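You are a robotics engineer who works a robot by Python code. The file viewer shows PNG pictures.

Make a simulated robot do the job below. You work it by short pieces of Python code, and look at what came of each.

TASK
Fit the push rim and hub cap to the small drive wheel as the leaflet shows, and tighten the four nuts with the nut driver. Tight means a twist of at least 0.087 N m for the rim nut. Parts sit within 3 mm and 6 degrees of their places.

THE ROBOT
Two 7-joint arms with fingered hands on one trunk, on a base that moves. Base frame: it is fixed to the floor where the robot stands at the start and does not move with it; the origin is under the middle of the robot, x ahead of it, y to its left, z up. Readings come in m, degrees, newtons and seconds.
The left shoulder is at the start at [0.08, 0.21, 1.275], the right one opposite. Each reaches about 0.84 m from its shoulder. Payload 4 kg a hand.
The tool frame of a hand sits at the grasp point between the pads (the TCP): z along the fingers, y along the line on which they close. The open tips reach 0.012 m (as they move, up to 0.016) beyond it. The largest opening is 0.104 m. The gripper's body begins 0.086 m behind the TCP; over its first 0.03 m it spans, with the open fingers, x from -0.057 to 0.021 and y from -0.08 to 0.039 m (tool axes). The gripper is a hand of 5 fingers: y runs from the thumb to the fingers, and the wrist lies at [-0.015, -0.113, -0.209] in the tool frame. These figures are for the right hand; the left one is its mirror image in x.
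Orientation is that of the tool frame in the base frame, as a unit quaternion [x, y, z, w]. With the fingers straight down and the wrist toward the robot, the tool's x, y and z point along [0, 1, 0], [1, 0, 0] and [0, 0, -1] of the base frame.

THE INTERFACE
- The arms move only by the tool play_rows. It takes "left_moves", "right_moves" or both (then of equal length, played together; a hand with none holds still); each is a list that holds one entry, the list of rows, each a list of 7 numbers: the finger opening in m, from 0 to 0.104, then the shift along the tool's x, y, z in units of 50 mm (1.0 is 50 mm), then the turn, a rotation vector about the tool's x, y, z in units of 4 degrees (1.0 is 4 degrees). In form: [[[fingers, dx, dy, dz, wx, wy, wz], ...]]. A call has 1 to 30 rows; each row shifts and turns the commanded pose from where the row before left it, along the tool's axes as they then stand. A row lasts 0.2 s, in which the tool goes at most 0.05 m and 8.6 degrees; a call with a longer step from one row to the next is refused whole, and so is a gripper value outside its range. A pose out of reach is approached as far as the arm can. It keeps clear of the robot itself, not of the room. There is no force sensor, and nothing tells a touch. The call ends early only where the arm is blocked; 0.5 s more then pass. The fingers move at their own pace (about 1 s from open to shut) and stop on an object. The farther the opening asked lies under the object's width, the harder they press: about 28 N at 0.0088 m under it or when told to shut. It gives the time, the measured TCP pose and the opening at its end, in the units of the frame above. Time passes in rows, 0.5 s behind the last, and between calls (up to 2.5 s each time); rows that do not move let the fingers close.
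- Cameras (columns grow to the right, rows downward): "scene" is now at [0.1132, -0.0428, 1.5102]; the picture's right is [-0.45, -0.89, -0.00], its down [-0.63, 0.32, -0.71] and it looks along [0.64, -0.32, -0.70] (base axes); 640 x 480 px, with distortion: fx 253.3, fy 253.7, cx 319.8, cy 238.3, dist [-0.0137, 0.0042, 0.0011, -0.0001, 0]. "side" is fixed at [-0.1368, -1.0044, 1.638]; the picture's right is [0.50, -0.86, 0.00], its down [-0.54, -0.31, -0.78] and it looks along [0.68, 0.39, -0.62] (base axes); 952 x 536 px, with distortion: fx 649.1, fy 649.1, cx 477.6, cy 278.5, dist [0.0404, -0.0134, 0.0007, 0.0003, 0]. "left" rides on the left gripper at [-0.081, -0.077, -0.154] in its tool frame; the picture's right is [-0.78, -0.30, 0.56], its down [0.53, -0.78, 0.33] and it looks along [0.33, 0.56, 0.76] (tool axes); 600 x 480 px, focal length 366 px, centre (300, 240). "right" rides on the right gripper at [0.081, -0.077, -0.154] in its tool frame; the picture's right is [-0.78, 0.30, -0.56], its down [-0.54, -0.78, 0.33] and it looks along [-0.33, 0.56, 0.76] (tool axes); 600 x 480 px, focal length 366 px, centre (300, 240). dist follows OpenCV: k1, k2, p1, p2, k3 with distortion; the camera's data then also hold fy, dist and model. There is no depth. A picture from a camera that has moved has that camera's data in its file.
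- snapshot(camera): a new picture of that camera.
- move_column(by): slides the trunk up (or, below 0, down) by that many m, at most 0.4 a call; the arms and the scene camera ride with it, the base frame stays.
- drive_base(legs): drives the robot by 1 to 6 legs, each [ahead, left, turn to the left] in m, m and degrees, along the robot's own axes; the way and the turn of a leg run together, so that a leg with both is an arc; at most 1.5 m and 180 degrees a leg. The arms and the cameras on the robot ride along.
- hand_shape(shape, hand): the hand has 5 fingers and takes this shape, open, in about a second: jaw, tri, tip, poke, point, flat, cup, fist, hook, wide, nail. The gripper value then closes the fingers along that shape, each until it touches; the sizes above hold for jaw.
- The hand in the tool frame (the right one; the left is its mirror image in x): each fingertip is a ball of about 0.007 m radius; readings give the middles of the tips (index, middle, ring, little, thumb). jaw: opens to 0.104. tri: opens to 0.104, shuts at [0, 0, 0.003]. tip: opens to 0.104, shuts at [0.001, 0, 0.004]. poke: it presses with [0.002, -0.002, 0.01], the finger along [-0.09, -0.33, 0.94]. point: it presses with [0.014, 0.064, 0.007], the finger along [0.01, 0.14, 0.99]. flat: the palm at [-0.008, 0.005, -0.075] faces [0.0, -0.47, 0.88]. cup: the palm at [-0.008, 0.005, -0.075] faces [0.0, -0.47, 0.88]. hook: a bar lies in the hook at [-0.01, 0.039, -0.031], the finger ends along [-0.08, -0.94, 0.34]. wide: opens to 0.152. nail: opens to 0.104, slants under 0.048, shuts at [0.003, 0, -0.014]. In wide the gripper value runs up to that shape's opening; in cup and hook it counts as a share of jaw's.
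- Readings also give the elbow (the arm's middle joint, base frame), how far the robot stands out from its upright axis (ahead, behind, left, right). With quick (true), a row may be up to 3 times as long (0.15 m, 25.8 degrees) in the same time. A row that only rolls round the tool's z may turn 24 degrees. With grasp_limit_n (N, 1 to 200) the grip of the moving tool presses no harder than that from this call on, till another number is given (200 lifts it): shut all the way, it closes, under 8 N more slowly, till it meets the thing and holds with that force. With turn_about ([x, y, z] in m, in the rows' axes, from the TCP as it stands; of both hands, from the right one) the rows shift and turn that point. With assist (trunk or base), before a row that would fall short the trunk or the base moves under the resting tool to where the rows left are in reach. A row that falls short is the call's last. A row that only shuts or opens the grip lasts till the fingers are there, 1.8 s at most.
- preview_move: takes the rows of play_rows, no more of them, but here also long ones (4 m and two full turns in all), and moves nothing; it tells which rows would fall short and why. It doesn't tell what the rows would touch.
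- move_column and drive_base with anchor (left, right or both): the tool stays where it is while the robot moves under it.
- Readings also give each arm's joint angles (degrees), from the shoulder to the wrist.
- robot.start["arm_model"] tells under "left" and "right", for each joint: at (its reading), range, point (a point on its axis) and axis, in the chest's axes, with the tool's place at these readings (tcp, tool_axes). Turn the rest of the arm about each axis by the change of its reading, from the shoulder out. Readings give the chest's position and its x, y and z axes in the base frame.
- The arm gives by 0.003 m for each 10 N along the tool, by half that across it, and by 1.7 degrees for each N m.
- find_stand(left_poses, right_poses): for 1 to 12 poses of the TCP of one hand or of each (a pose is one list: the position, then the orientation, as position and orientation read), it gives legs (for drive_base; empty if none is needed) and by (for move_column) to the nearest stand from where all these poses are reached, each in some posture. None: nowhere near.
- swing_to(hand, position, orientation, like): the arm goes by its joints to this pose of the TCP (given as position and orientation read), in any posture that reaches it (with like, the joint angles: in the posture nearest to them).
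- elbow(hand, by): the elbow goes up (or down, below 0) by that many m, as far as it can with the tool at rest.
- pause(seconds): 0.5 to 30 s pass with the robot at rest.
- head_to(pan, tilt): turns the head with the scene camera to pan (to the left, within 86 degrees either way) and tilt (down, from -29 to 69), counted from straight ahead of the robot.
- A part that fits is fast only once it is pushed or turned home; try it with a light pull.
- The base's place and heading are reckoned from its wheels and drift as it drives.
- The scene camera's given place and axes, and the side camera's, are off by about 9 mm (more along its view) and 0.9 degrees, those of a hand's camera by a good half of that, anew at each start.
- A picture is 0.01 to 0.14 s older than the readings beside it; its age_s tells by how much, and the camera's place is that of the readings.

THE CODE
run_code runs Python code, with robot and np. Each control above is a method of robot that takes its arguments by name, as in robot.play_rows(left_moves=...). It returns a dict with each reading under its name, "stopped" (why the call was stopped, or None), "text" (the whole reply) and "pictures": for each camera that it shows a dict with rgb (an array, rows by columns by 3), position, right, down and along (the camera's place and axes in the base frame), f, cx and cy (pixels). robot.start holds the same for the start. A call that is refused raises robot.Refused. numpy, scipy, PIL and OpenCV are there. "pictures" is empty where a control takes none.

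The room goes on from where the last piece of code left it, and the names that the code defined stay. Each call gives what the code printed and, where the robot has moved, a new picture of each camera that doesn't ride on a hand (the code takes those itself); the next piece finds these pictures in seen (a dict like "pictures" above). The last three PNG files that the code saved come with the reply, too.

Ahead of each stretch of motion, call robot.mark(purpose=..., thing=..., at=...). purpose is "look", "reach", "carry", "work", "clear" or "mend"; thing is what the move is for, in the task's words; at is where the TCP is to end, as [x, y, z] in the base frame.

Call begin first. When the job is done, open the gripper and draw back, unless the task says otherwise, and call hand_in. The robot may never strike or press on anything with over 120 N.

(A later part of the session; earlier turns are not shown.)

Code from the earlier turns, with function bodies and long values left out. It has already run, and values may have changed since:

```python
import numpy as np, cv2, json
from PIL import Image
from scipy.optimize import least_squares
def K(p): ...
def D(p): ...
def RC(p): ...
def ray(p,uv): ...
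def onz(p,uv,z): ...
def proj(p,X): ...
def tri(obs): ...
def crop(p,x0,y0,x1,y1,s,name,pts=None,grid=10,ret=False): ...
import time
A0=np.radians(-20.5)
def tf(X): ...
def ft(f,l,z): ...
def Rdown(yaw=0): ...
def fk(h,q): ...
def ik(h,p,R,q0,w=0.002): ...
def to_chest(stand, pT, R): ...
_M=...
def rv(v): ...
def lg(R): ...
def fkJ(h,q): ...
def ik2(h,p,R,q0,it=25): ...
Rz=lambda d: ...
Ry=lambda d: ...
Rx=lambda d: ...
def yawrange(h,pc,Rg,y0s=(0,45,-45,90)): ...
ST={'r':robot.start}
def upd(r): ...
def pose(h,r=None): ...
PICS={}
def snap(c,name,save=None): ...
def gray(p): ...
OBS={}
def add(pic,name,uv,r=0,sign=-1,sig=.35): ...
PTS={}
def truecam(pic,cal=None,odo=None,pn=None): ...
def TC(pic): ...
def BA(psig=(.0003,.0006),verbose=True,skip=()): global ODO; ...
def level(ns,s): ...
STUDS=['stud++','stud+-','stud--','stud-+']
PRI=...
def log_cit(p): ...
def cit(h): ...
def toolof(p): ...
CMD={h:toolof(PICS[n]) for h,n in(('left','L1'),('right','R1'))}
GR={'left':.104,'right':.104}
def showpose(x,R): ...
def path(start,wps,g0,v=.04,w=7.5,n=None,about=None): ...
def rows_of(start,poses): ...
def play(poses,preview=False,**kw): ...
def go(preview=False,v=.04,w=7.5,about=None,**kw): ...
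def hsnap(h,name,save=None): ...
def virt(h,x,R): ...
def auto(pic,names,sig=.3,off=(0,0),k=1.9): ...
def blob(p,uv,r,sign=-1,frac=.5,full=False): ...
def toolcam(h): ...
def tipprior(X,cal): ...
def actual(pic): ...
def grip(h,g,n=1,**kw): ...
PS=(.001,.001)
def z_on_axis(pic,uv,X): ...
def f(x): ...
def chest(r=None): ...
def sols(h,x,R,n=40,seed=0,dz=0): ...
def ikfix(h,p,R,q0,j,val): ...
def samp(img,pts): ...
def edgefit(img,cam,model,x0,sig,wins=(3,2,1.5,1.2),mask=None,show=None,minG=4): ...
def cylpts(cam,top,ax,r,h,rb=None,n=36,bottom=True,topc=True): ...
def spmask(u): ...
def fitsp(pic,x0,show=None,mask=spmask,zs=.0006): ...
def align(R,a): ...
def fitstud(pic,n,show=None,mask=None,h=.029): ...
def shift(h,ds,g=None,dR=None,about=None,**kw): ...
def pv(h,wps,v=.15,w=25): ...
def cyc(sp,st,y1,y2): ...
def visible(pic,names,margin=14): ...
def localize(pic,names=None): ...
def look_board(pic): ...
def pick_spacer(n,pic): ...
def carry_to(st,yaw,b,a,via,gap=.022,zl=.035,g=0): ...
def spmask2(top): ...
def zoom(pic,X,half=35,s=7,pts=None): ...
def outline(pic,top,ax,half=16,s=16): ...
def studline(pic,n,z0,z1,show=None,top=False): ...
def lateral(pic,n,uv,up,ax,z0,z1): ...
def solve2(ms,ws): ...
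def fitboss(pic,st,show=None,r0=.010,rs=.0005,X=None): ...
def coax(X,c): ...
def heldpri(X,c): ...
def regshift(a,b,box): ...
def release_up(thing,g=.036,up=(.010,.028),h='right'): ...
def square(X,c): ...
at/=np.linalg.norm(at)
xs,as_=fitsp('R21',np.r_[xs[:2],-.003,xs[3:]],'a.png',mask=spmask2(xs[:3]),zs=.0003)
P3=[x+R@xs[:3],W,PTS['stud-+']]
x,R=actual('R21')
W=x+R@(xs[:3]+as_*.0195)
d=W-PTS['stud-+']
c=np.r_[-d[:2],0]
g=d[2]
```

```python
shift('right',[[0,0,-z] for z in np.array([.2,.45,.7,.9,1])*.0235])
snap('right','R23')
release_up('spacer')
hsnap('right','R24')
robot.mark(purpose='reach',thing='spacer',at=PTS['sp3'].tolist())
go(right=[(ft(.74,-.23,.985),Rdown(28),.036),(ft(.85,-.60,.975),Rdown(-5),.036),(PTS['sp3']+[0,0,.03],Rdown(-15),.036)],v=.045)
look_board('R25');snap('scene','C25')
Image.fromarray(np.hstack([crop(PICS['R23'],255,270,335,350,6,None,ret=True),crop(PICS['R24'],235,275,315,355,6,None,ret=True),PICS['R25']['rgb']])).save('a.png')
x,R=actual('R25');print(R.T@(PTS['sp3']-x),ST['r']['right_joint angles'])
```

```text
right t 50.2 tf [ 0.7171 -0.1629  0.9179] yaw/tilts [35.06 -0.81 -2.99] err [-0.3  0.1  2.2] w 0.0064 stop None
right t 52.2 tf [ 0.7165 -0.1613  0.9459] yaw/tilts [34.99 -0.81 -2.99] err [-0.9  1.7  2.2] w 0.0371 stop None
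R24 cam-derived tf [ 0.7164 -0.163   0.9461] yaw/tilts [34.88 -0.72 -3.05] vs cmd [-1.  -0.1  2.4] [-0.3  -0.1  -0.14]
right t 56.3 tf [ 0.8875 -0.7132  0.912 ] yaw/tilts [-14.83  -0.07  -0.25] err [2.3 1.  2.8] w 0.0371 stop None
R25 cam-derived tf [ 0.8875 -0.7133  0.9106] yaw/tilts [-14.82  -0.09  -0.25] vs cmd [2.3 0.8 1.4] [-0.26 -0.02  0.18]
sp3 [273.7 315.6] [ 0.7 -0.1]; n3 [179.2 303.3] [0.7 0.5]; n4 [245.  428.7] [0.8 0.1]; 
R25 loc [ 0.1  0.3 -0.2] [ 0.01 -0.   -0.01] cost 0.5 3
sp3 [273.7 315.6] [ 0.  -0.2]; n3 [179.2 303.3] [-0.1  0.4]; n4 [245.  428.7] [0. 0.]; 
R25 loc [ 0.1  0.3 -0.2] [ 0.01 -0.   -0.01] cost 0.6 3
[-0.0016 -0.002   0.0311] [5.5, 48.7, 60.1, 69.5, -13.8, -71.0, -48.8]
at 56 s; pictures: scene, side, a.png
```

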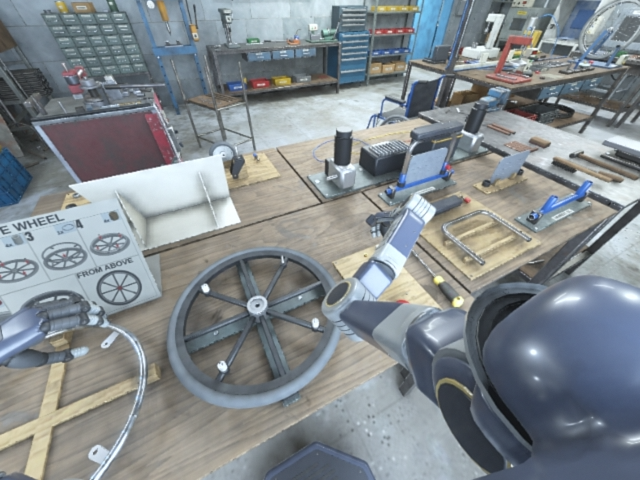

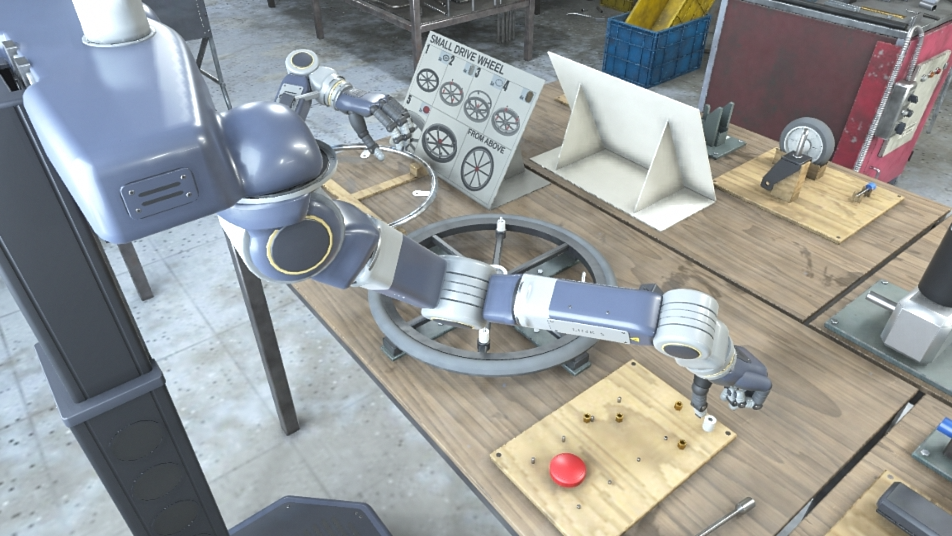

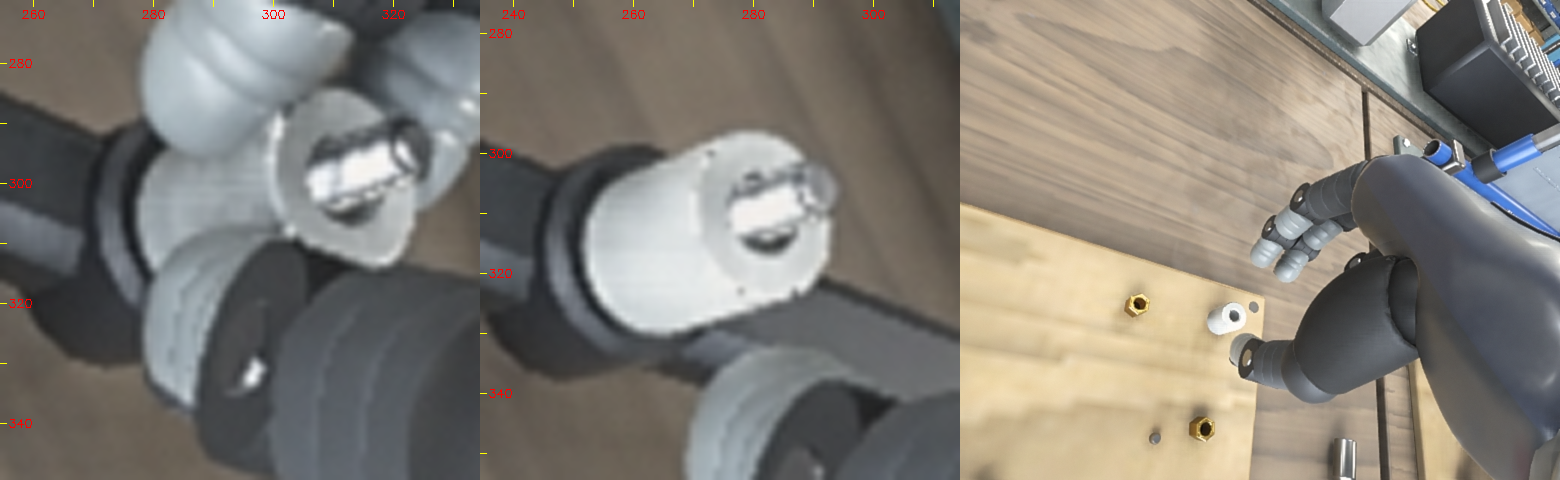

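```python
add('R25','b3',(293.3,307),9)
pick_spacer('sp3','R25')
snap('right','R26');xs,as_=fitsp('R26',np.array([-.0025,.001,-.003,.04,-.03]),mask=spmask2([-.0025,.001,-.003]),zs=.0003)
robot.mark(purpose='carry',thing='spacer',at=(PTS['stud+-']-[0,0,.011]).tolist())
carry_to('stud+-',-5,xs[:3]+at*.0195,at,[(.905,-.62,.97),(.94,-.44,.98)])
hsnap('right','R27','b.png');hsnap('left','L27');snap('side','S27');snap('scene','C27')
xs,as_=fitsp('R27',np.r_[xs[:2],-.003,xs[3:]],'a.png',mask=spmask2(xs[:3]),zs=.0003)
x,R=actual('R27');W=x+R@(xs[:3]+as_*.0195);P3=[x+R@xs[:3],W,PTS['stud+-']]
Image.fromarray(np.hstack([zoom(k,W,h_,s_,pts=P3) for k,h_,s_ in(('R27',42,6),('L27',21,12),('S27',18,14))])).save('c.png')
```

```text
correction [ -1.4   0.2 -33.1]
right t 59.2 tf [ 0.8854 -0.713   0.878 ] yaw/tilts [-14.83  -0.07  -0.25] err [1.6 1.  1.9] w 0.0101 stop None
R26 top [-1.94 -0.35 -2.95] tilt [3.  1.1] bottom [-0.94  0.02 16.52] sd [0.16 0.16 0.27] [0.6 0.9] 0.46 42
right t 62.5 tf [ 0.9466 -0.3904  0.9701] yaw/tilts [-5.05 -0.94 -2.74] err [-0.3  2.2  3. ] w 0.0095 stop None
[-39.1, 45.4, 52.6, 83.9, -30.1, -72.4, -14.1] elbow [ 0.567  -0.2875  1.057 ]
R27 cam-derived tf [ 0.9457 -0.3895  0.9682] yaw/tilts [-4.95 -0.89 -2.92] vs cmd [-1.1  3.1  1.1] [-0.18 -0.07  0.03]
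L27 cam-derived tf [0.8195 0.0206 1.05  ] yaw/tilts [-65.82 -32.62 -14.02] vs cmd [-0.5  0.6  0. ] [-0.2   0.14  0.02]
R27 top [-2.17  0.31 -2.88] tilt [ 3.3 -0.4] bottom [-1.06  0.18 16.59] sd [0.16 0.16 0.27] [0.4 0.7] 0.32 44
at 63 s; pictures: scene, side, b.png, a.png, c.png
```

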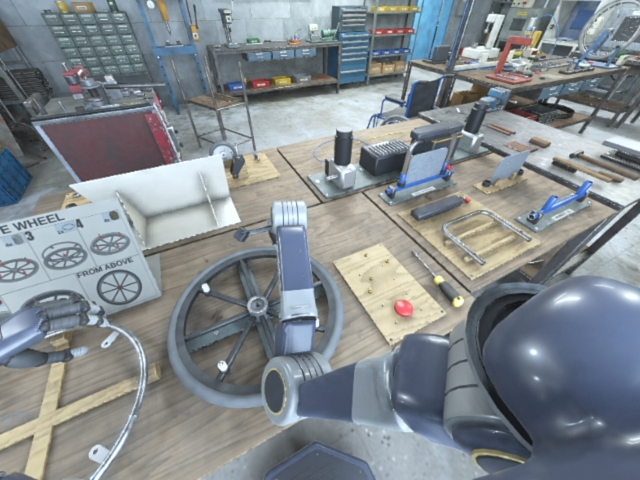

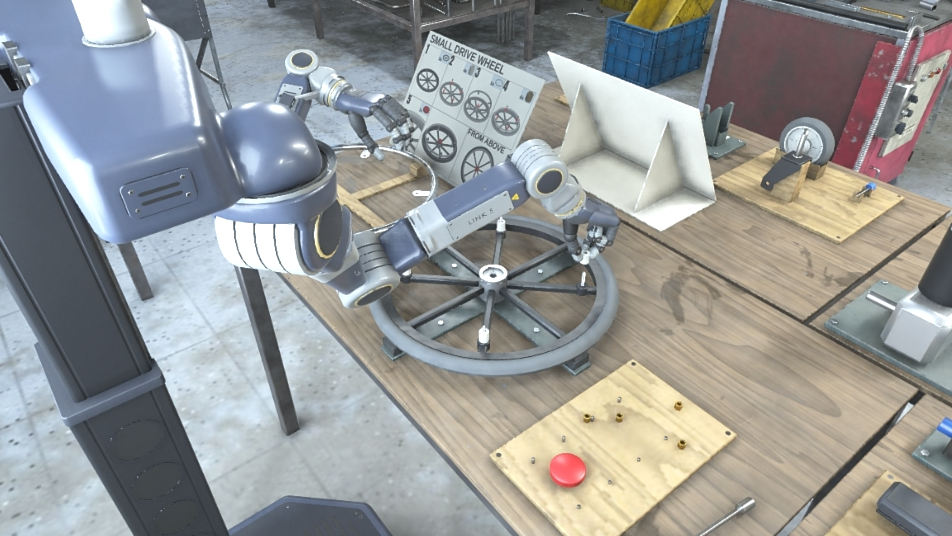

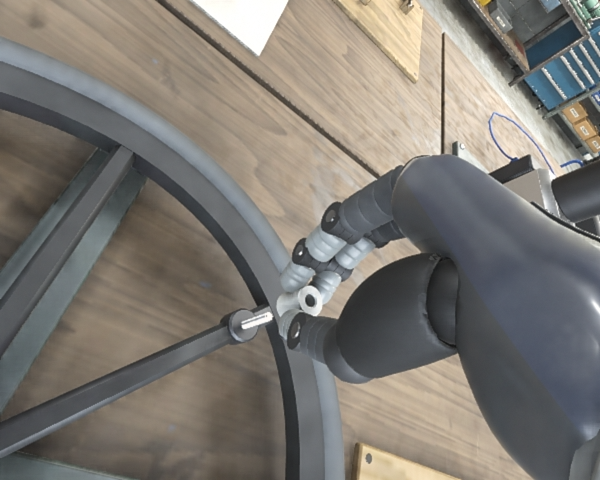

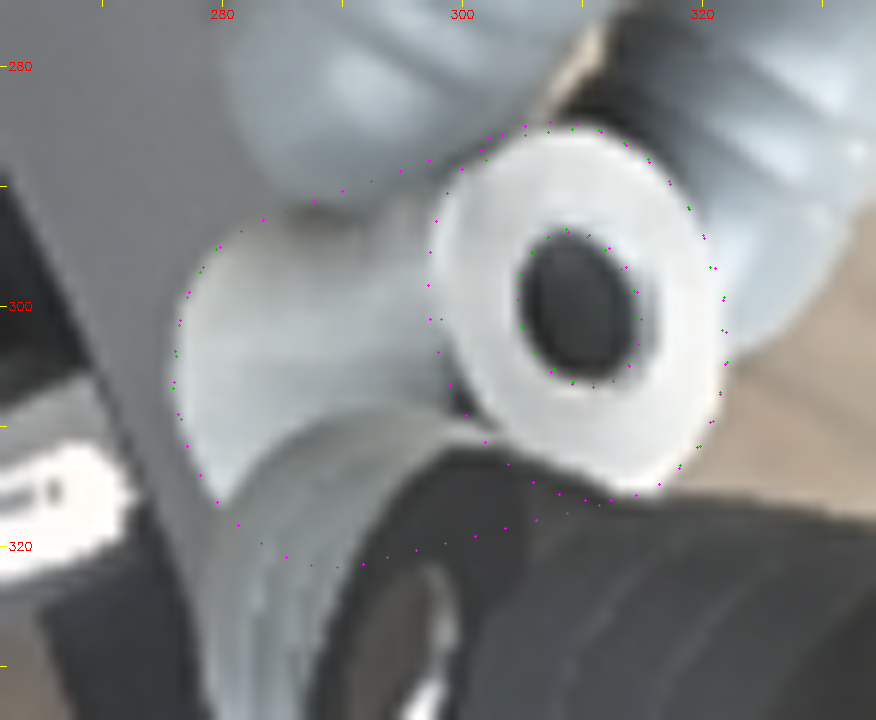

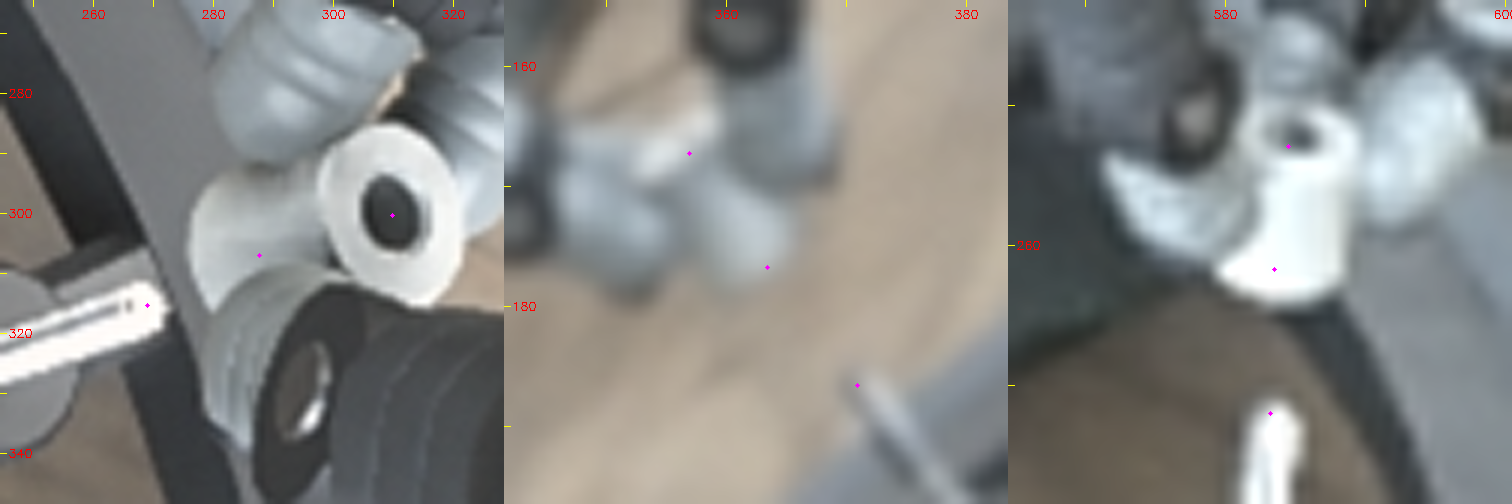

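```python
add('R27','stud+-',(268.8,316));localize('R27');add('R27','stud+-',fitstud('R27','stud+-'),sig=.25);add('R27','boss+-',fitboss('R27','stud+-'),sig=.4)
print(add('R27','b1',(369,459),9,sig=.4))
add('S27','stud+-',fitstud('S27','stud+-'),sig=.25);auto('S27',['b1','b2','b3','bolt2','bolt4'])
add('R27','held27',proj(toolcam('right'),xs[:3])[0],sig=.2);print(add('S27','held27',(584.6,252),3,sig=.25))
BA(psig=PS,verbose=False)
x,R=actual('R27');print('in tool',R.T@(PTS['held27']-x),xs[:3])
W=(PTS['held27']+x+R@xs[:3])/2+R@as_*.0195;d=W-PTS['stud+-']
print('bottom-stud',np.round(tf(d)*1e3,2),np.round(tf(x+R@(xs[:3]+as_*.0195)-PTS['stud+-'])*1e3,2),'axis',np.degrees(tf(R@as_)[:2]))
if np.linalg.norm(d[:2])<.004:
    c=np.r_[-d[:2],0];g=d[2]
    shift('right',[c+[0,0,-z] for z in(.007,.014,g-.003,g,g+.003,g+.006)],dR=lg(align(R,as_)@R.T)*.6,about=xs[:3]+as_*.0195)
    hsnap('right','R28');snap('side','S28')
    x22,a22=fitsp('R28',xs,mask=spmask2(xs[:3]),zs=.001)
    Image.fromarray(np.hstack([zoom(k,PTS['stud+-'],h_,s_) for k,h_,s_ in(('R28',42,6),('S28',18,14))])).save('c.png')
```

```text
R27 loc [ 0.4 -0.1  0.1] [-0. -0.  0.] cost 0.1 1
R27 stud+- [268.87 315.91] [ 0.06 -0.06] r 2.68 0.19 30
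R27 boss [242.77 324.9 ] [-1.75  0.46] r 10.23 0.56 37
[368.392  457.8622]
S27 stud+- [583.67 272.54] [0.45 0.53] r 2.96 0.15 30
b1 [633.1 363.4] [ 0.1 -0.1]; b2 [498.2 454.5] [-0. -0.]; b3 [727.6 432.8] [0.  0.1]; bolt2 [539.7 270.6] [-0.2 -0.2]; bolt4 [440.2 321.9] [-0.2 -0. ]; 
[585.097  251.3612]
cost 65.6 dof 404
scene [ 5.   8.4 -0. ] [0.21 0.5  0.07] sd [1.9 2.4 1.5] [0.18 0.12 0.1 ]
side [ 4.2 -0.1  2.9] [ 0.18 -0.46 -0.14] sd [1.7 1.8 1.6] [0.08 0.08 0.07]
left [ 4.1  7.4 -7.6] [-0.06  0.41 -0.19] sd [1.5 1.5 1.3] [0.16 0.16 0.1 ]
right [-1.4  5.   0.3] [ 0.18 -0.11 -0.04] sd [0.7 0.7 1. ] [0.08 0.08 0.07]
R7 rms 0.70 [-0.4  0.1  0.4] [0.01 0.   0.02] [('bolt2', [-2.1, -0.5])]
S27 rms 0.29 [-0.  0. -0.] [0. 0. 0.] [('held27', [-0.7, 0.6])]
in tool [-0.0017 -0.0002 -0.004 ] [-0.0022  0.0003 -0.0029]
bottom-stud [-0.49  2.56 23.2 ] [-0.25  2.27 22.67] axis [1.5251 0.7035]
right t 64.2 tf [ 0.9478 -0.3921  0.9421] yaw/tilts [-4.92  0.17 -3.  ] err [0.2 3.  4.2] w 0.0086 stop None
R28 cam-derived tf [ 0.9462 -0.3928  0.941 ] yaw/tilts [-5.06  0.16 -3.1 ] vs cmd [-1.5  2.3  3. ] [-0.2  -0.01 -0.08]
R28 top [-2.19  1.08 -2.27] tilt [ 5.7 -2.3] bottom [-0.26  0.31 17.12] sd [0.3  0.3  0.54] [0.4 0.6] 0.35 45
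at 64 s; pictures: scene, side, c.png
```

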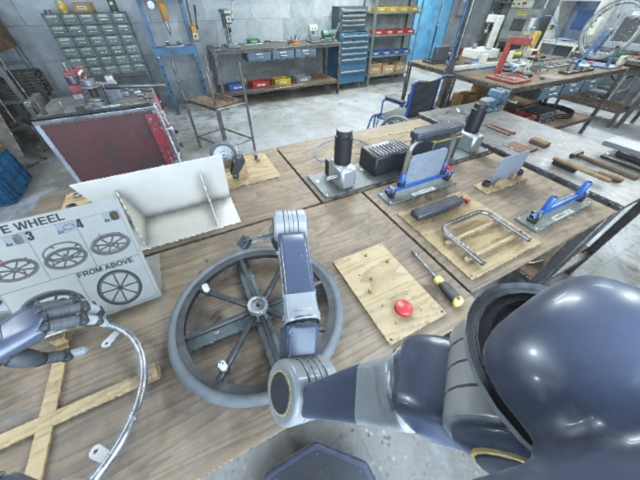

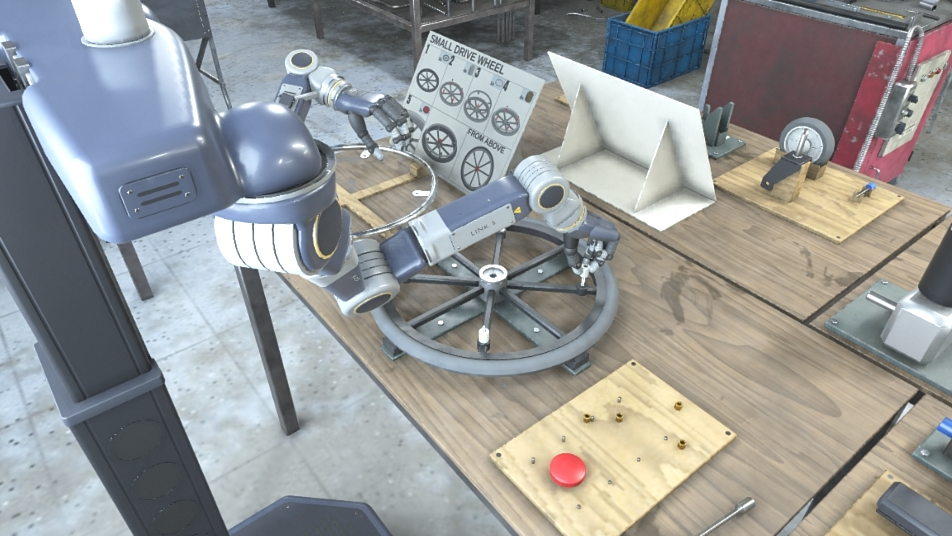

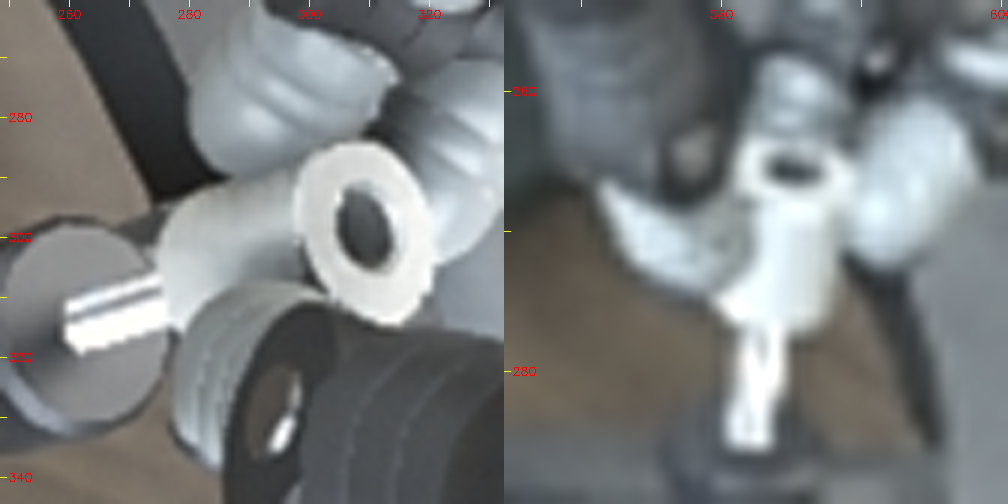

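```python
c=CMD['right'][1]@np.array([.0009,.0003,0]);c[2]=0
shift('right',[c+[0,0,-z] for z in np.array([.15,.4,.65,.88,1])*.0235])
snap('right','R29')
release_up('spacer')
hsnap('right','R30');snap('side','S30');hsnap('left','L30')
Image.fromarray(np.hstack([crop(PICS['R29'],255,270,335,350,6,None,ret=True),crop(PICS['R30'],235,275,315,355,6,None,ret=True),zoom('L30',PTS['stud+-'],20,12)])).save('a.png')
crop(PICS['R21'],0,0,330,170,4,'b.png')
```

```text
right t 65.5 tf [ 0.9474 -0.3933  0.9168] yaw/tilts [-4.92  0.17 -3.  ] err [-0.6  0.9  2.4] w 0.0078 stop None
right t 67.6 tf [ 0.9472 -0.392   0.9461] yaw/tilts [-4.92  0.12 -3.26] err [-0.8  2.2  3.7] w 0.0345 stop None
R30 cam-derived tf [ 0.9475 -0.3931  0.946 ] yaw/tilts [-4.98  0.11 -3.19] vs cmd [-0.5  1.1  3.5] [-0.28 -0.06  0.01]
L30 cam-derived tf [0.8194 0.0207 1.0501] yaw/tilts [-65.83 -32.64 -14.01] vs cmd [-0.6  0.7  0.1] [-0.21  0.12  0.01]
at 68 s; pictures: scene, side, a.png, b.png
```

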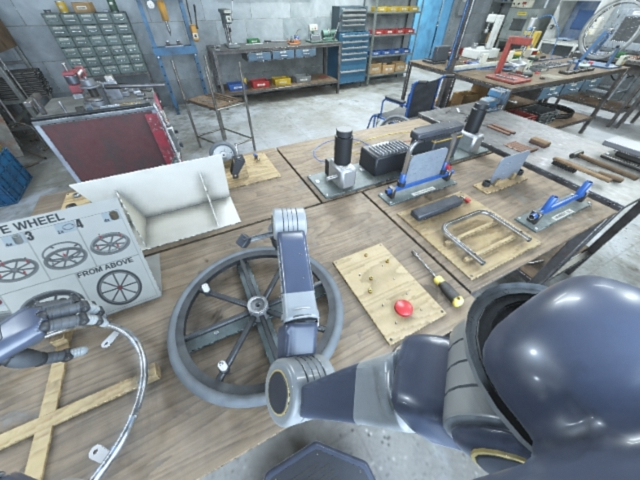

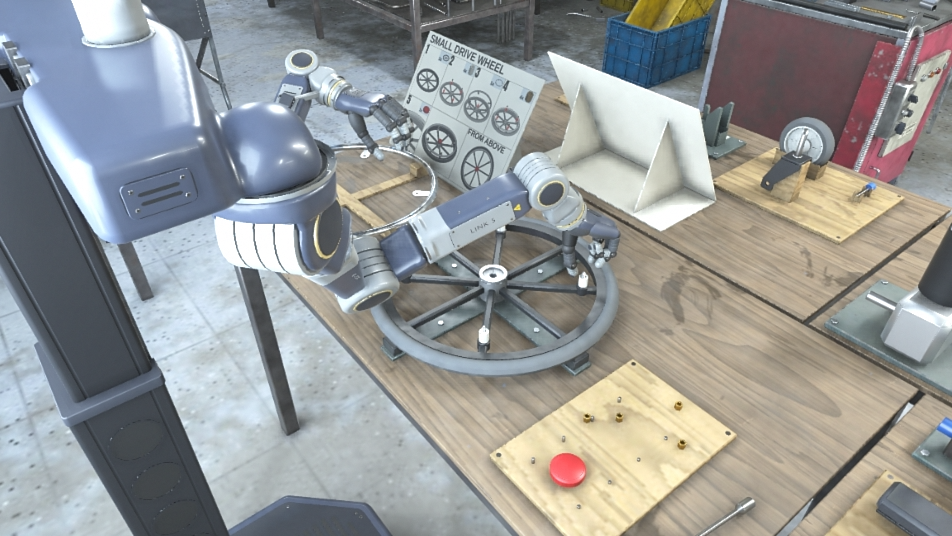

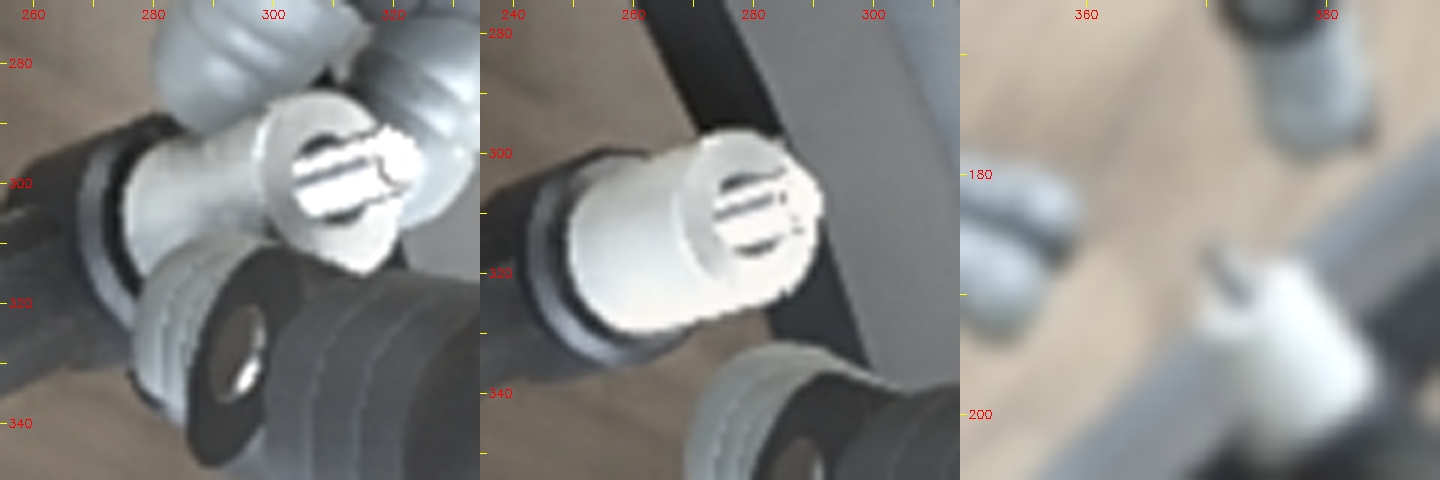

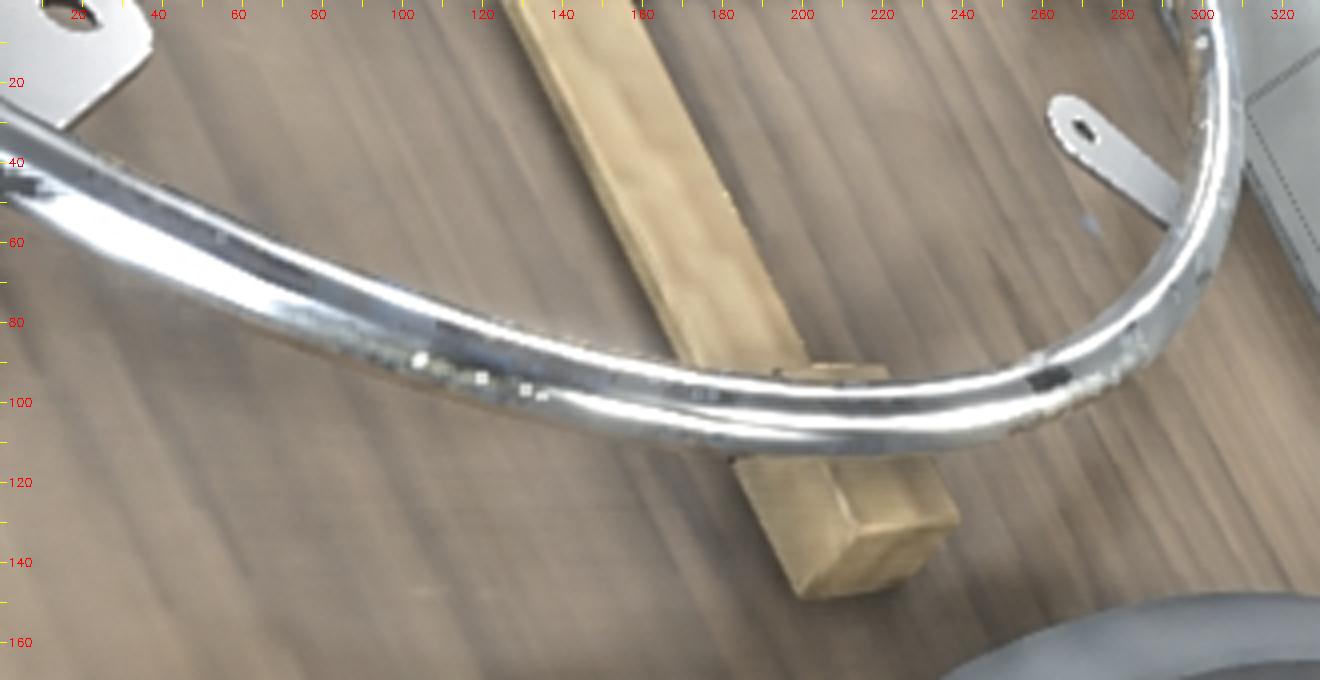

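```python
HOLES=['h++','h+-','h--','h-+']
def square2(X,c):
    a,b,cc,d=[X[s_] for s_ in HOLES];J=np.array([[0,1,0],[-1,0,0],[0,0,0.]])
    return np.r_[(a+cc-b-d)[:2],(J@(a-cc)-(b-d))[:2],np.linalg.norm(a-cc)-np.linalg.norm(X['stud++']-X['stud--'])]/.0003
PRI.append(square2);OBS.pop(('R7','bolt2'));BA(psig=PS,verbose=False)
for n in HOLES+STUDS: print(n,tf(PTS[n]))
Hc=np.mean([PTS[n] for n in HOLES],0);Wc=np.mean([PTS[n] for n in STUDS],0)
def sqang(ns): 
    a,b,c,d=[tf(PTS[n]) for n in ns];v=(a-d)+(b-c);w=(a-b)+(d-c);return np.degrees(np.arctan2(v[1]-w[0],v[0]+w[1]))
print(tf(Hc),sqang(HOLES),tf(Wc),sqang(STUDS))
def toruspts(cam,c,Rr,r,angs,Rm=np.eye(3)):
    out=[]
    for da in(0,.002):
        a=np.radians(angs)+da+A0;e=np.c_[np.cos(a),np.sin(a),0*a]@Rm.T;t=np.c_[-np.sin(a),np.cos(a),0*a]@Rm.T;m=c+Rr*e
        n=np.cross(t,m-cam['position']);n/=np.linalg.norm(n,axis=1,keepdims=True);out.append(np.vstack([m+r*n,m-r*n]))
    return out
def multifit(views,x0,sig,wins=(4,2.5,1.5)):
    x=np.array(x0,float);x0=x.copy();sig=np.array(sig,float)
    for w in wins:
        E=[]
        for cam,model in views:
            im=cv2.GaussianBlur(cam['rgb'].astype(np.float32),(0,0),.6);Pm,Tm=model(x);u=proj(cam,Pm);t=proj(cam,Tm)-u;t/=np.linalg.norm(t,axis=1,keepdims=True);n=t[:,::-1]*[1,-1]
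            ds=np.arange(-w-.5,w+.51,.1);pr=samp(im,u[:,None]+ds[None,:,None]*n[:,None]);ch=pr[...,0]-pr[...,2]
            g=np.abs(ch[:,10:]-ch[:,:-10])*2+.3*np.linalg.norm(pr[:,10:]-pr[:,:-10],axis=2);dd=ds[5:-5];i=g.argmax(1)
            h_,w_=im.shape[:2];ok=(i>0)&(i<len(dd)-1)&(u[:,0]>5)&(u[:,1]>5)&(u[:,0]<w_-5)&(u[:,1]<h_-5);E.append((u+dd[i][:,None]*n,n,ok))
        def f(x):
            r=np.concatenate([((proj(cam,model(x)[0])-e)*n).sum(1)[ok] for (cam,model),(e,n,ok) in zip(views,E)])/.5
            return np.r_[r/(1+r**2/4)**.375,(x-x0)/sig]
        x=least_squares(f,x,x_scale=sig).x
    return x
best=None
V=[(TC(k),a) for k,a in(('S0',np.arange(0,360,6)),('L0',np.r_[np.arange(-150,40,5),np.arange(125,200,5)]),('R21',np.arange(-130,-50,3)),('C3',np.arange(-130,-40,4)))]
for r_,z_ in((.198,.012),(.195,.008),(.2,.016)):
    xr=multifit([(c_,(lambda x,c_=c_,a=a:toruspts(c_,x[:3],x[3],x[4],a))) for c_,a in V],np.r_[Hc+[0,0,z_],r_,.007],[.002,.002,.01,.01,.002],wins=(6,4,2.5,1.5));print(tf(xr[:3]),xr[3:])
crop(V[1][0],250,20,560,320,3,'b.png',proj(V[1][0],toruspts(V[1][0],xr[:3],xr[3],xr[4],V[1][1])[0]))
crop(V[2][0],0,0,330,170,3,'a.png',proj(V[2][0],toruspts(V[2][0],xr[:3],xr[3],xr[4],V[2][1])[0]))
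```

```text
cost 59.9 dof 407
scene [ 5.8  8.6 -0.3] [0.23 0.45 0.08] sd [1.8 2.4 1.5] [0.17 0.12 0.09]
side [4.4 0.4 3. ] [ 0.21 -0.47 -0.16] sd [1.7 1.8 1.6] [0.08 0.08 0.07]
left [ 4.3  7.2 -8. ] [-0.08  0.37 -0.18] sd [1.5 1.5 1.2] [0.15 0.15 0.1 ]
right [-1.6  5.1  0.4] [ 0.2  -0.08 -0.04] sd [0.7 0.7 1. ] [0.08 0.08 0.07]
S27 rms 0.28 [-0.  0. -0.] [0. 0. 0.] [('held27', [-0.7, 0.6])]
h++ [0.9156 0.3149 0.8832]
h+- [0.9142 0.086  0.8833]
h-- [0.6853 0.0874 0.8836]
h-+ [0.6867 0.3163 0.8833]
stud++ [ 0.9481 -0.1646  0.9301]
stud+- [ 0.9469 -0.3936  0.9295]
stud-- [ 0.7179 -0.3923  0.9299]
stud-+ [ 0.7191 -0.1634  0.9297]
[0.8005 0.2012 0.8834] -0.3399944448254227 [ 0.833  -0.2785  0.9298] -0.3005980352742142
[0.7985 0.2007 0.8917] [0.1966 0.0029]
[0.7982 0.2004 0.8921] [0.1965 0.0029]
[0.8003 0.2018 0.8909] [0.2007 0.0057]
at 68 s; pictures: b.png, a.png
```

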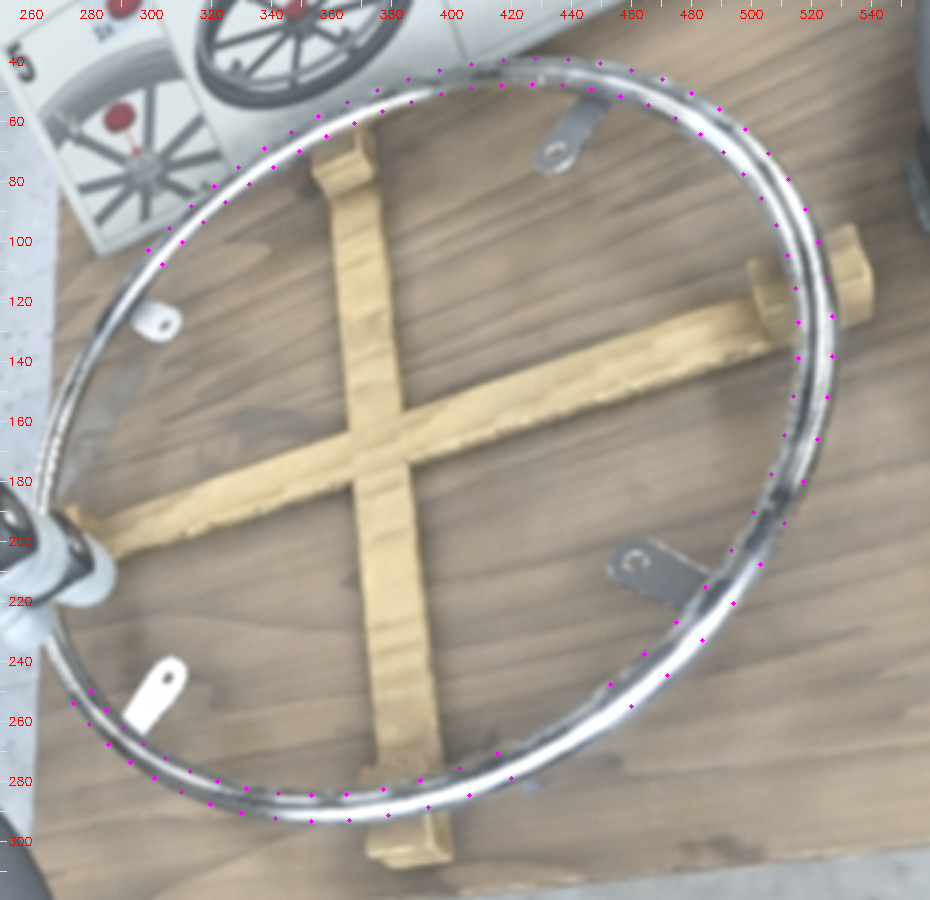

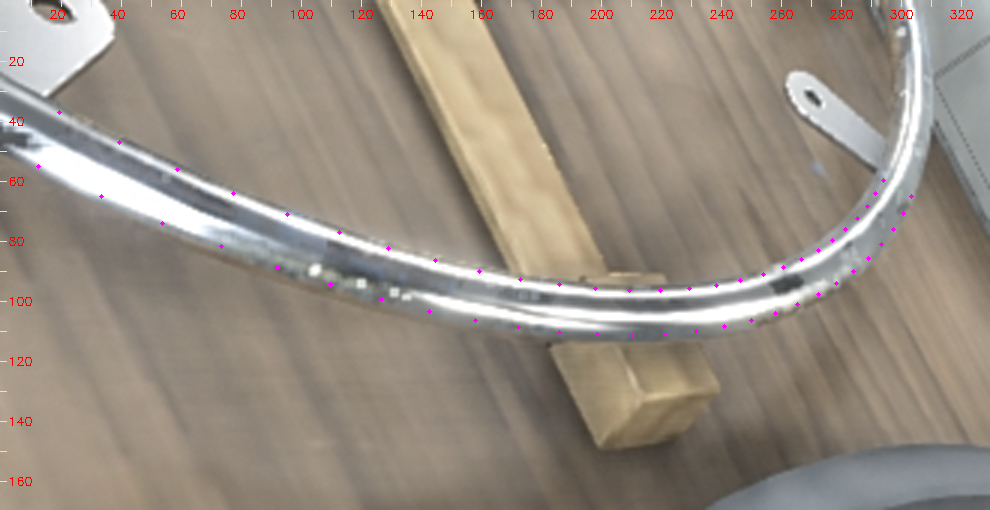

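```python
RR=.2005;ZT=.0075
def gpose(C,ang,flip,tilt,pitch=0):
    e=ft(np.cos(np.radians(ang)),np.sin(np.radians(ang)),0)
    R=Rdown(ang+(180 if not flip else 0))@Rx(-tilt)@Ry(pitch)
    return C+RR*e,R
def margin(h,x,R,dz=0,seeds=None):
    c,Rc=chest();c=c+[0,0,dz];rg=_M[h]['rg'];best=(-1,None)
    for q0 in seeds or ([-30,50,20,70,0,-60,0],[20,50,-20,70,0,-60,0]):
        q,e=ik2(h,Rc.T@(x-c),Rc.T@R,np.array(q0,float),30)
        m=np.min(np.minimum(q-rg[:,0],rg[:,1]-q)) if e<.001 else -1
        if m>best[0]: best=(m,q)
    return best
C0_=Hc+[0,0,ZT];C1_=Wc+[0,0,.005+ZT]
t0=time.time()
for ang in(20,60,70,110,120,160):
  for h,a in(('left',ang),('right',ang-180)):
    res=[]
    for flip in(0,1):
      for tilt in(-25,0,25):
        for pitch in(-20,0,20):
            m0=margin(h,*gpose(C0_,a,flip,tilt,pitch))[0]
            if m0<5: continue
            for rho in(0,-90,90):
                m1=margin(h,*gpose(C1_,a+rho,flip,tilt,pitch))[0]
                if m1>5: res.append((round(min(m0,m1)),flip,tilt,pitch,rho))
    print(ang,h,sorted(res,reverse=True)[:7],round(time.time()-t0))
```

```text
20 left [(53, 1, 25, 20, -90), (49, 1, 25, 0, 0), (45, 1, 25, -20, 0), (40, 1, 25, 0, -90), (36, 1, 0, 0, 0), (35, 1, 0, 20, -90), (28, 1, 0, 0, 90)] 2
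20 right [(26, 0, -25, 20, 0), (24, 0, 0, 0, -90), (22, 0, -25, 20, -90), (21, 0, 0, 0, 90), (20, 0, 25, 20, 0), (19, 0, 0, 20, -90), (18, 0, 25, 20, -90)] 4
60 left [(45, 1, 25, -20, 0), (43, 1, 25, 0, -90), (40, 1, 0, -20, 0), (38, 1, 25, 20, -90), (36, 1, 25, -20, -90), (34, 1, 25, 0, 0), (34, 1, 0, 0, 0)] 7
60 right [(38, 0, 25, 20, -90), (34, 0, -25, 0, 0), (33, 0, -25, 20, 0), (32, 0, 25, -20, 0), (32, 0, 0, 20, 0), (29, 0, -25, -20, 0), (24, 0, 0, 0, 0)] 10
70 left [(44, 1, 25, 0, -90), (43, 1, 25, -20, -90), (37, 1, 25, -20, 0), (36, 1, 0, -20, 0), (34, 1, 25, 20, -90), (34, 1, 0, 0, 0), (31, 1, 25, 0, 0)] 12
70 right [(36, 0, 25, 0, -90), (35, 0, -25, 0, 0), (33, 0, -25, -20, 0), (32, 0, 25, 20, -90), (32, 0, 0, 0, 0), (31, 0, 0, 20, 0), (27, 0, -25, 20, 0)] 15
110 left [(62, 1, 25, -20, -90), (53, 1, 0, -20, -90), (48, 1, 25, 0, -90), (36, 1, 0, 0, -90), (33, 1, 0, 20, 90), (33, 1, -25, 0, 90), (33, 1, -25, 0, 0)] 18
110 right [(30, 0, 0, -20, 0), (17, 1, -25, 20, 0), (16, 0, 25, -20, -90), (15, 0, 25, -20, 0), (14, 1, -25, 20, -90), (14, 0, -25, -20, 0), (11, 0, 0, -20, -90)] 20
120 left [(54, 1, 25, -20, -90), (50, 1, 0, -20, -90), (41, 1, 25, 0, -90), (39, 1, 0, 0, -90), (36, 1, -25, -20, -90), (33, 1, 0, 0, 90), (33, 1, -25, 0, 90)] 24
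120 right [] 25
160 left [(34, 1, 0, -20, -90), (33, 1, 0, 0, 90), (33, 1, 0, 0, -90), (33, 1, -25, 0, -90), (30, 1, -25, 20, 90), (30, 0, 25, 20, 0), (29, 1, 25, -20, -90)] 29
160 right [] 30
at 68 s; pictures: none, as the robot has not moved
```

```python
ANG=68
def gp(h,C,dz=0,g=.04,tl=(0,0)):
    x,R=gpose(C,ANG if h=='left' else ANG-180,1 if h=='left' else 0,tl[0] if h=='left' else tl[1]);return (x+[0,0,dz],R,g)
def wpl(tl): 
    RL0=CMD['left'][1];RLg=gp('left',C0_,tl=tl)[1]
    L=[(ft(.85,.22,1.02),Rdown(0)@Rx(-15),.045),gp('left',C0_,.045,tl=tl)]
    Rr=[(ft(.88,-.29,1.0),Rdown(18),.04),(ft(.75,-.06,.99),Rdown(58),.04),gp('right',C0_,.045,tl=tl)]
    return L,Rr
for tl in[(0,0),(20,0)]:
    L,Rr=wpl(tl);n=14
    pl=path(CMD['left'],L,GR['left'],n=n);pr=path(CMD['right'],Rr,GR['right'],n=n)
    for C,dz in[(C0_,0),(C0_,.08)]+[(C0_+(C1_-C0_)*a*[1,1,0],.08) for a in np.linspace(.125,1,8)]+[(C1_,0),(C1_,-.01)]:
        pl.append(gp('left',C,dz,tl=tl));pr.append(gp('right',C,dz,tl=tl))
    print(tl,play({'left':pl,'right':pr},True))
```

```text
(0, 0) every row is in reach
left fingertips at the last pose, as now bent (base frame): [[0.843, -0.385, 0.928], [0.83, -0.373, 0.928], [0.819, -0.362, 0.932], [0.81, -0.35, 0.945], [0.794, -0.429, 0.929]]
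right fingertips at the last pose, as now bent (base frame): [[0.558, -0.675, 0.931], [0.571, -0.687, 0.931], [0.561, -0.722, 0.99], [0.57, -0.73, 0.997], [0.53, -0.719, 0.932]]
(20, 0) every row is in reach
left fingertips at the last pose, as now bent (base frame): [[0.843, -0.385, 0.939], [0.83, -0.373, 0.939], [0.818, -0.363, 0.943], [0.805, -0.355, 0.956], [0.797, -0.426, 0.918]]
right fingertips at the last pose, as now bent (base frame): [[0.558, -0.675, 0.931], [0.571, -0.687, 0.931], [0.561, -0.722, 0.99], [0.57, -0.73, 0.997], [0.53, -0.719, 0.932]]
at 68 s; pictures: scene, side
```

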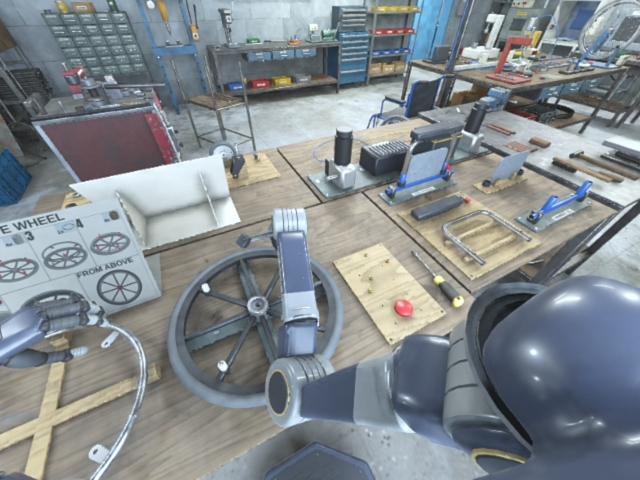

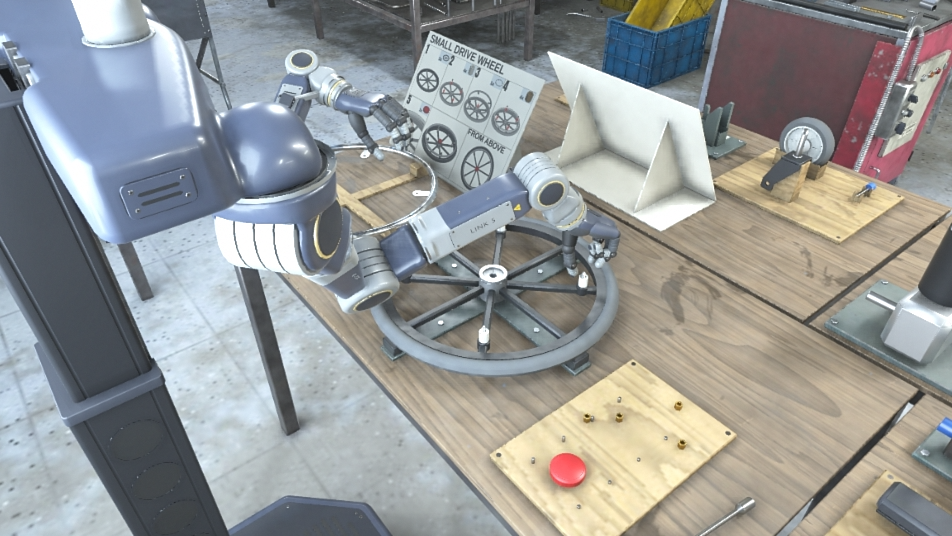

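```python
robot.mark(purpose='reach',thing='push rim',at=gp('right',C0_)[0].tolist())
go(left=[(ft(.85,.20,1.02),Rdown(-8)@Rx(-17),.045)],right=[(ft(.925,-.36,.985),Rdown(3),.04),(ft(.83,-.20,.995),Rdown(32),.04)],w=8)
hsnap('left','L31','a.png');hsnap('right','R31','b.png')
print(ST['r']['left_joint angles'],ST['r']['right_joint angles'],tf(ST['r']['left_elbow']),tf(ST['r']['right_elbow']))
```

```text
left t 70.7 tf [0.8486 0.2006 1.0203] yaw/tilts [ -7.   -15.97  -6.52] err [-1.4  0.6  0.3] w 0.0456 stop None
right t 70.7 tf [ 0.8292 -0.2004  0.9972] yaw/tilts [31.94  0.25 -0.33] err [-0.8 -0.4  2.2] w 0.0381 stop None
L31 cam-derived tf [0.8495 0.2026 1.0211] yaw/tilts [ -6.99 -15.93  -6.32] vs cmd [-0.5  2.6  1.1] [-0.21 -0.01  0.1 ]
R31 cam-derived tf [ 0.8297 -0.201   0.9979] yaw/tilts [31.92  0.12 -0.38] vs cmd [-0.3 -1.   2.9] [-0.39 -0.1  -0.08]
[36.8, 28.8, 9.0, 95.8, 36.8, -87.1, -42.8] [-61.0, 39.5, 48.0, 98.0, -15.8, -88.9, -26.3] [0.5194 0.0645 1.0011] [ 0.4888 -0.2666  1.0341]
at 71 s; pictures: scene, side, a.png, b.png
```

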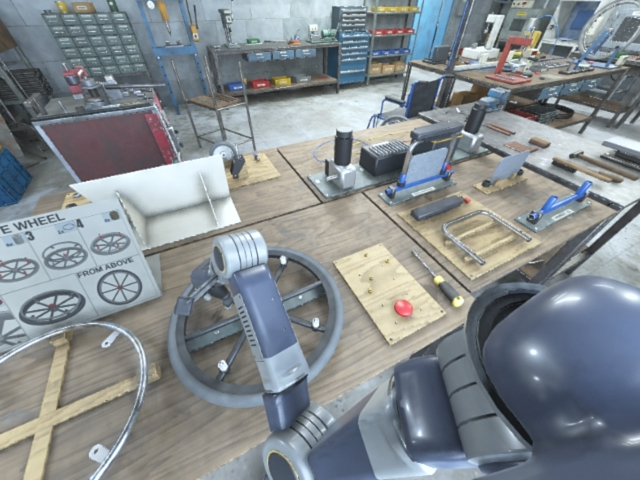

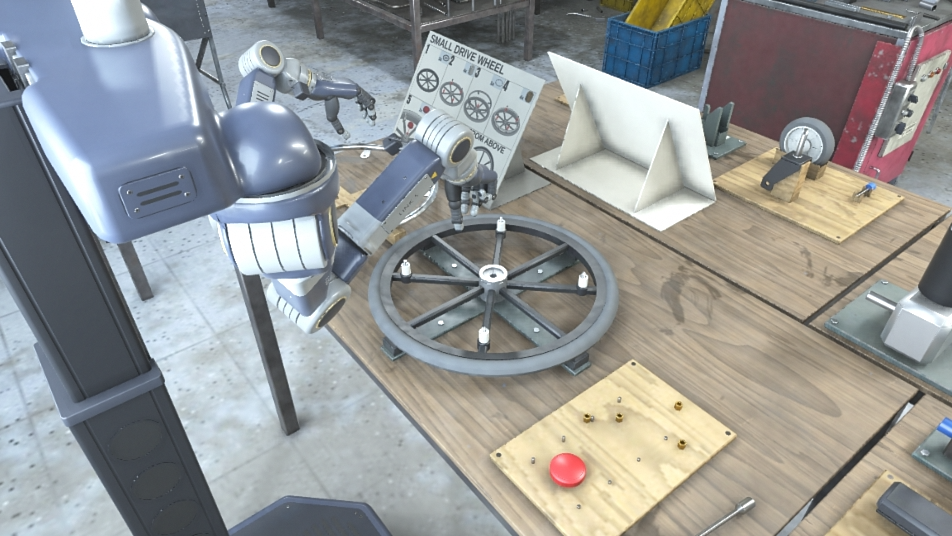

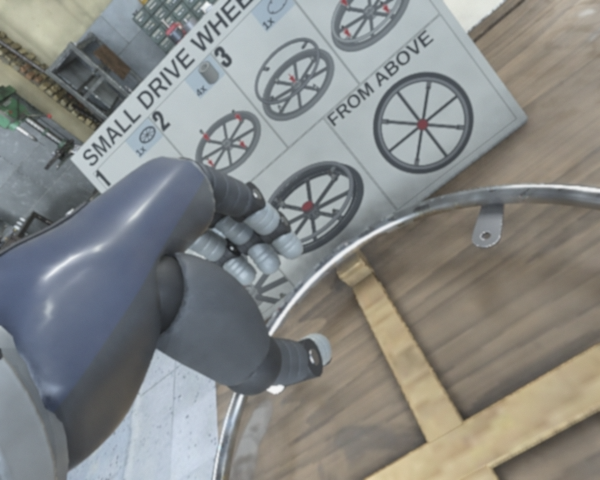

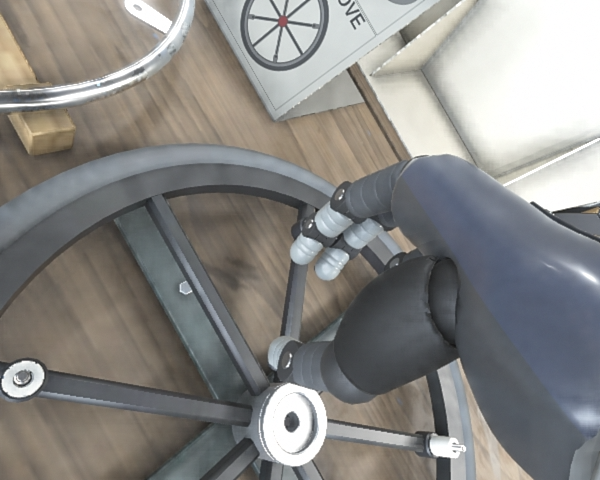

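```python
im=Image.fromarray(PICS['L31']['rgb']).crop((150,0,500,270)).resize((1400,1080),Image.BICUBIC).rotate(-38,Image.BICUBIC);im.save('a.png')
crop(PICS['L0'],270,0,420,100,8,'b.png')
```

```text
at 71 s; pictures: a.png, b.png
```

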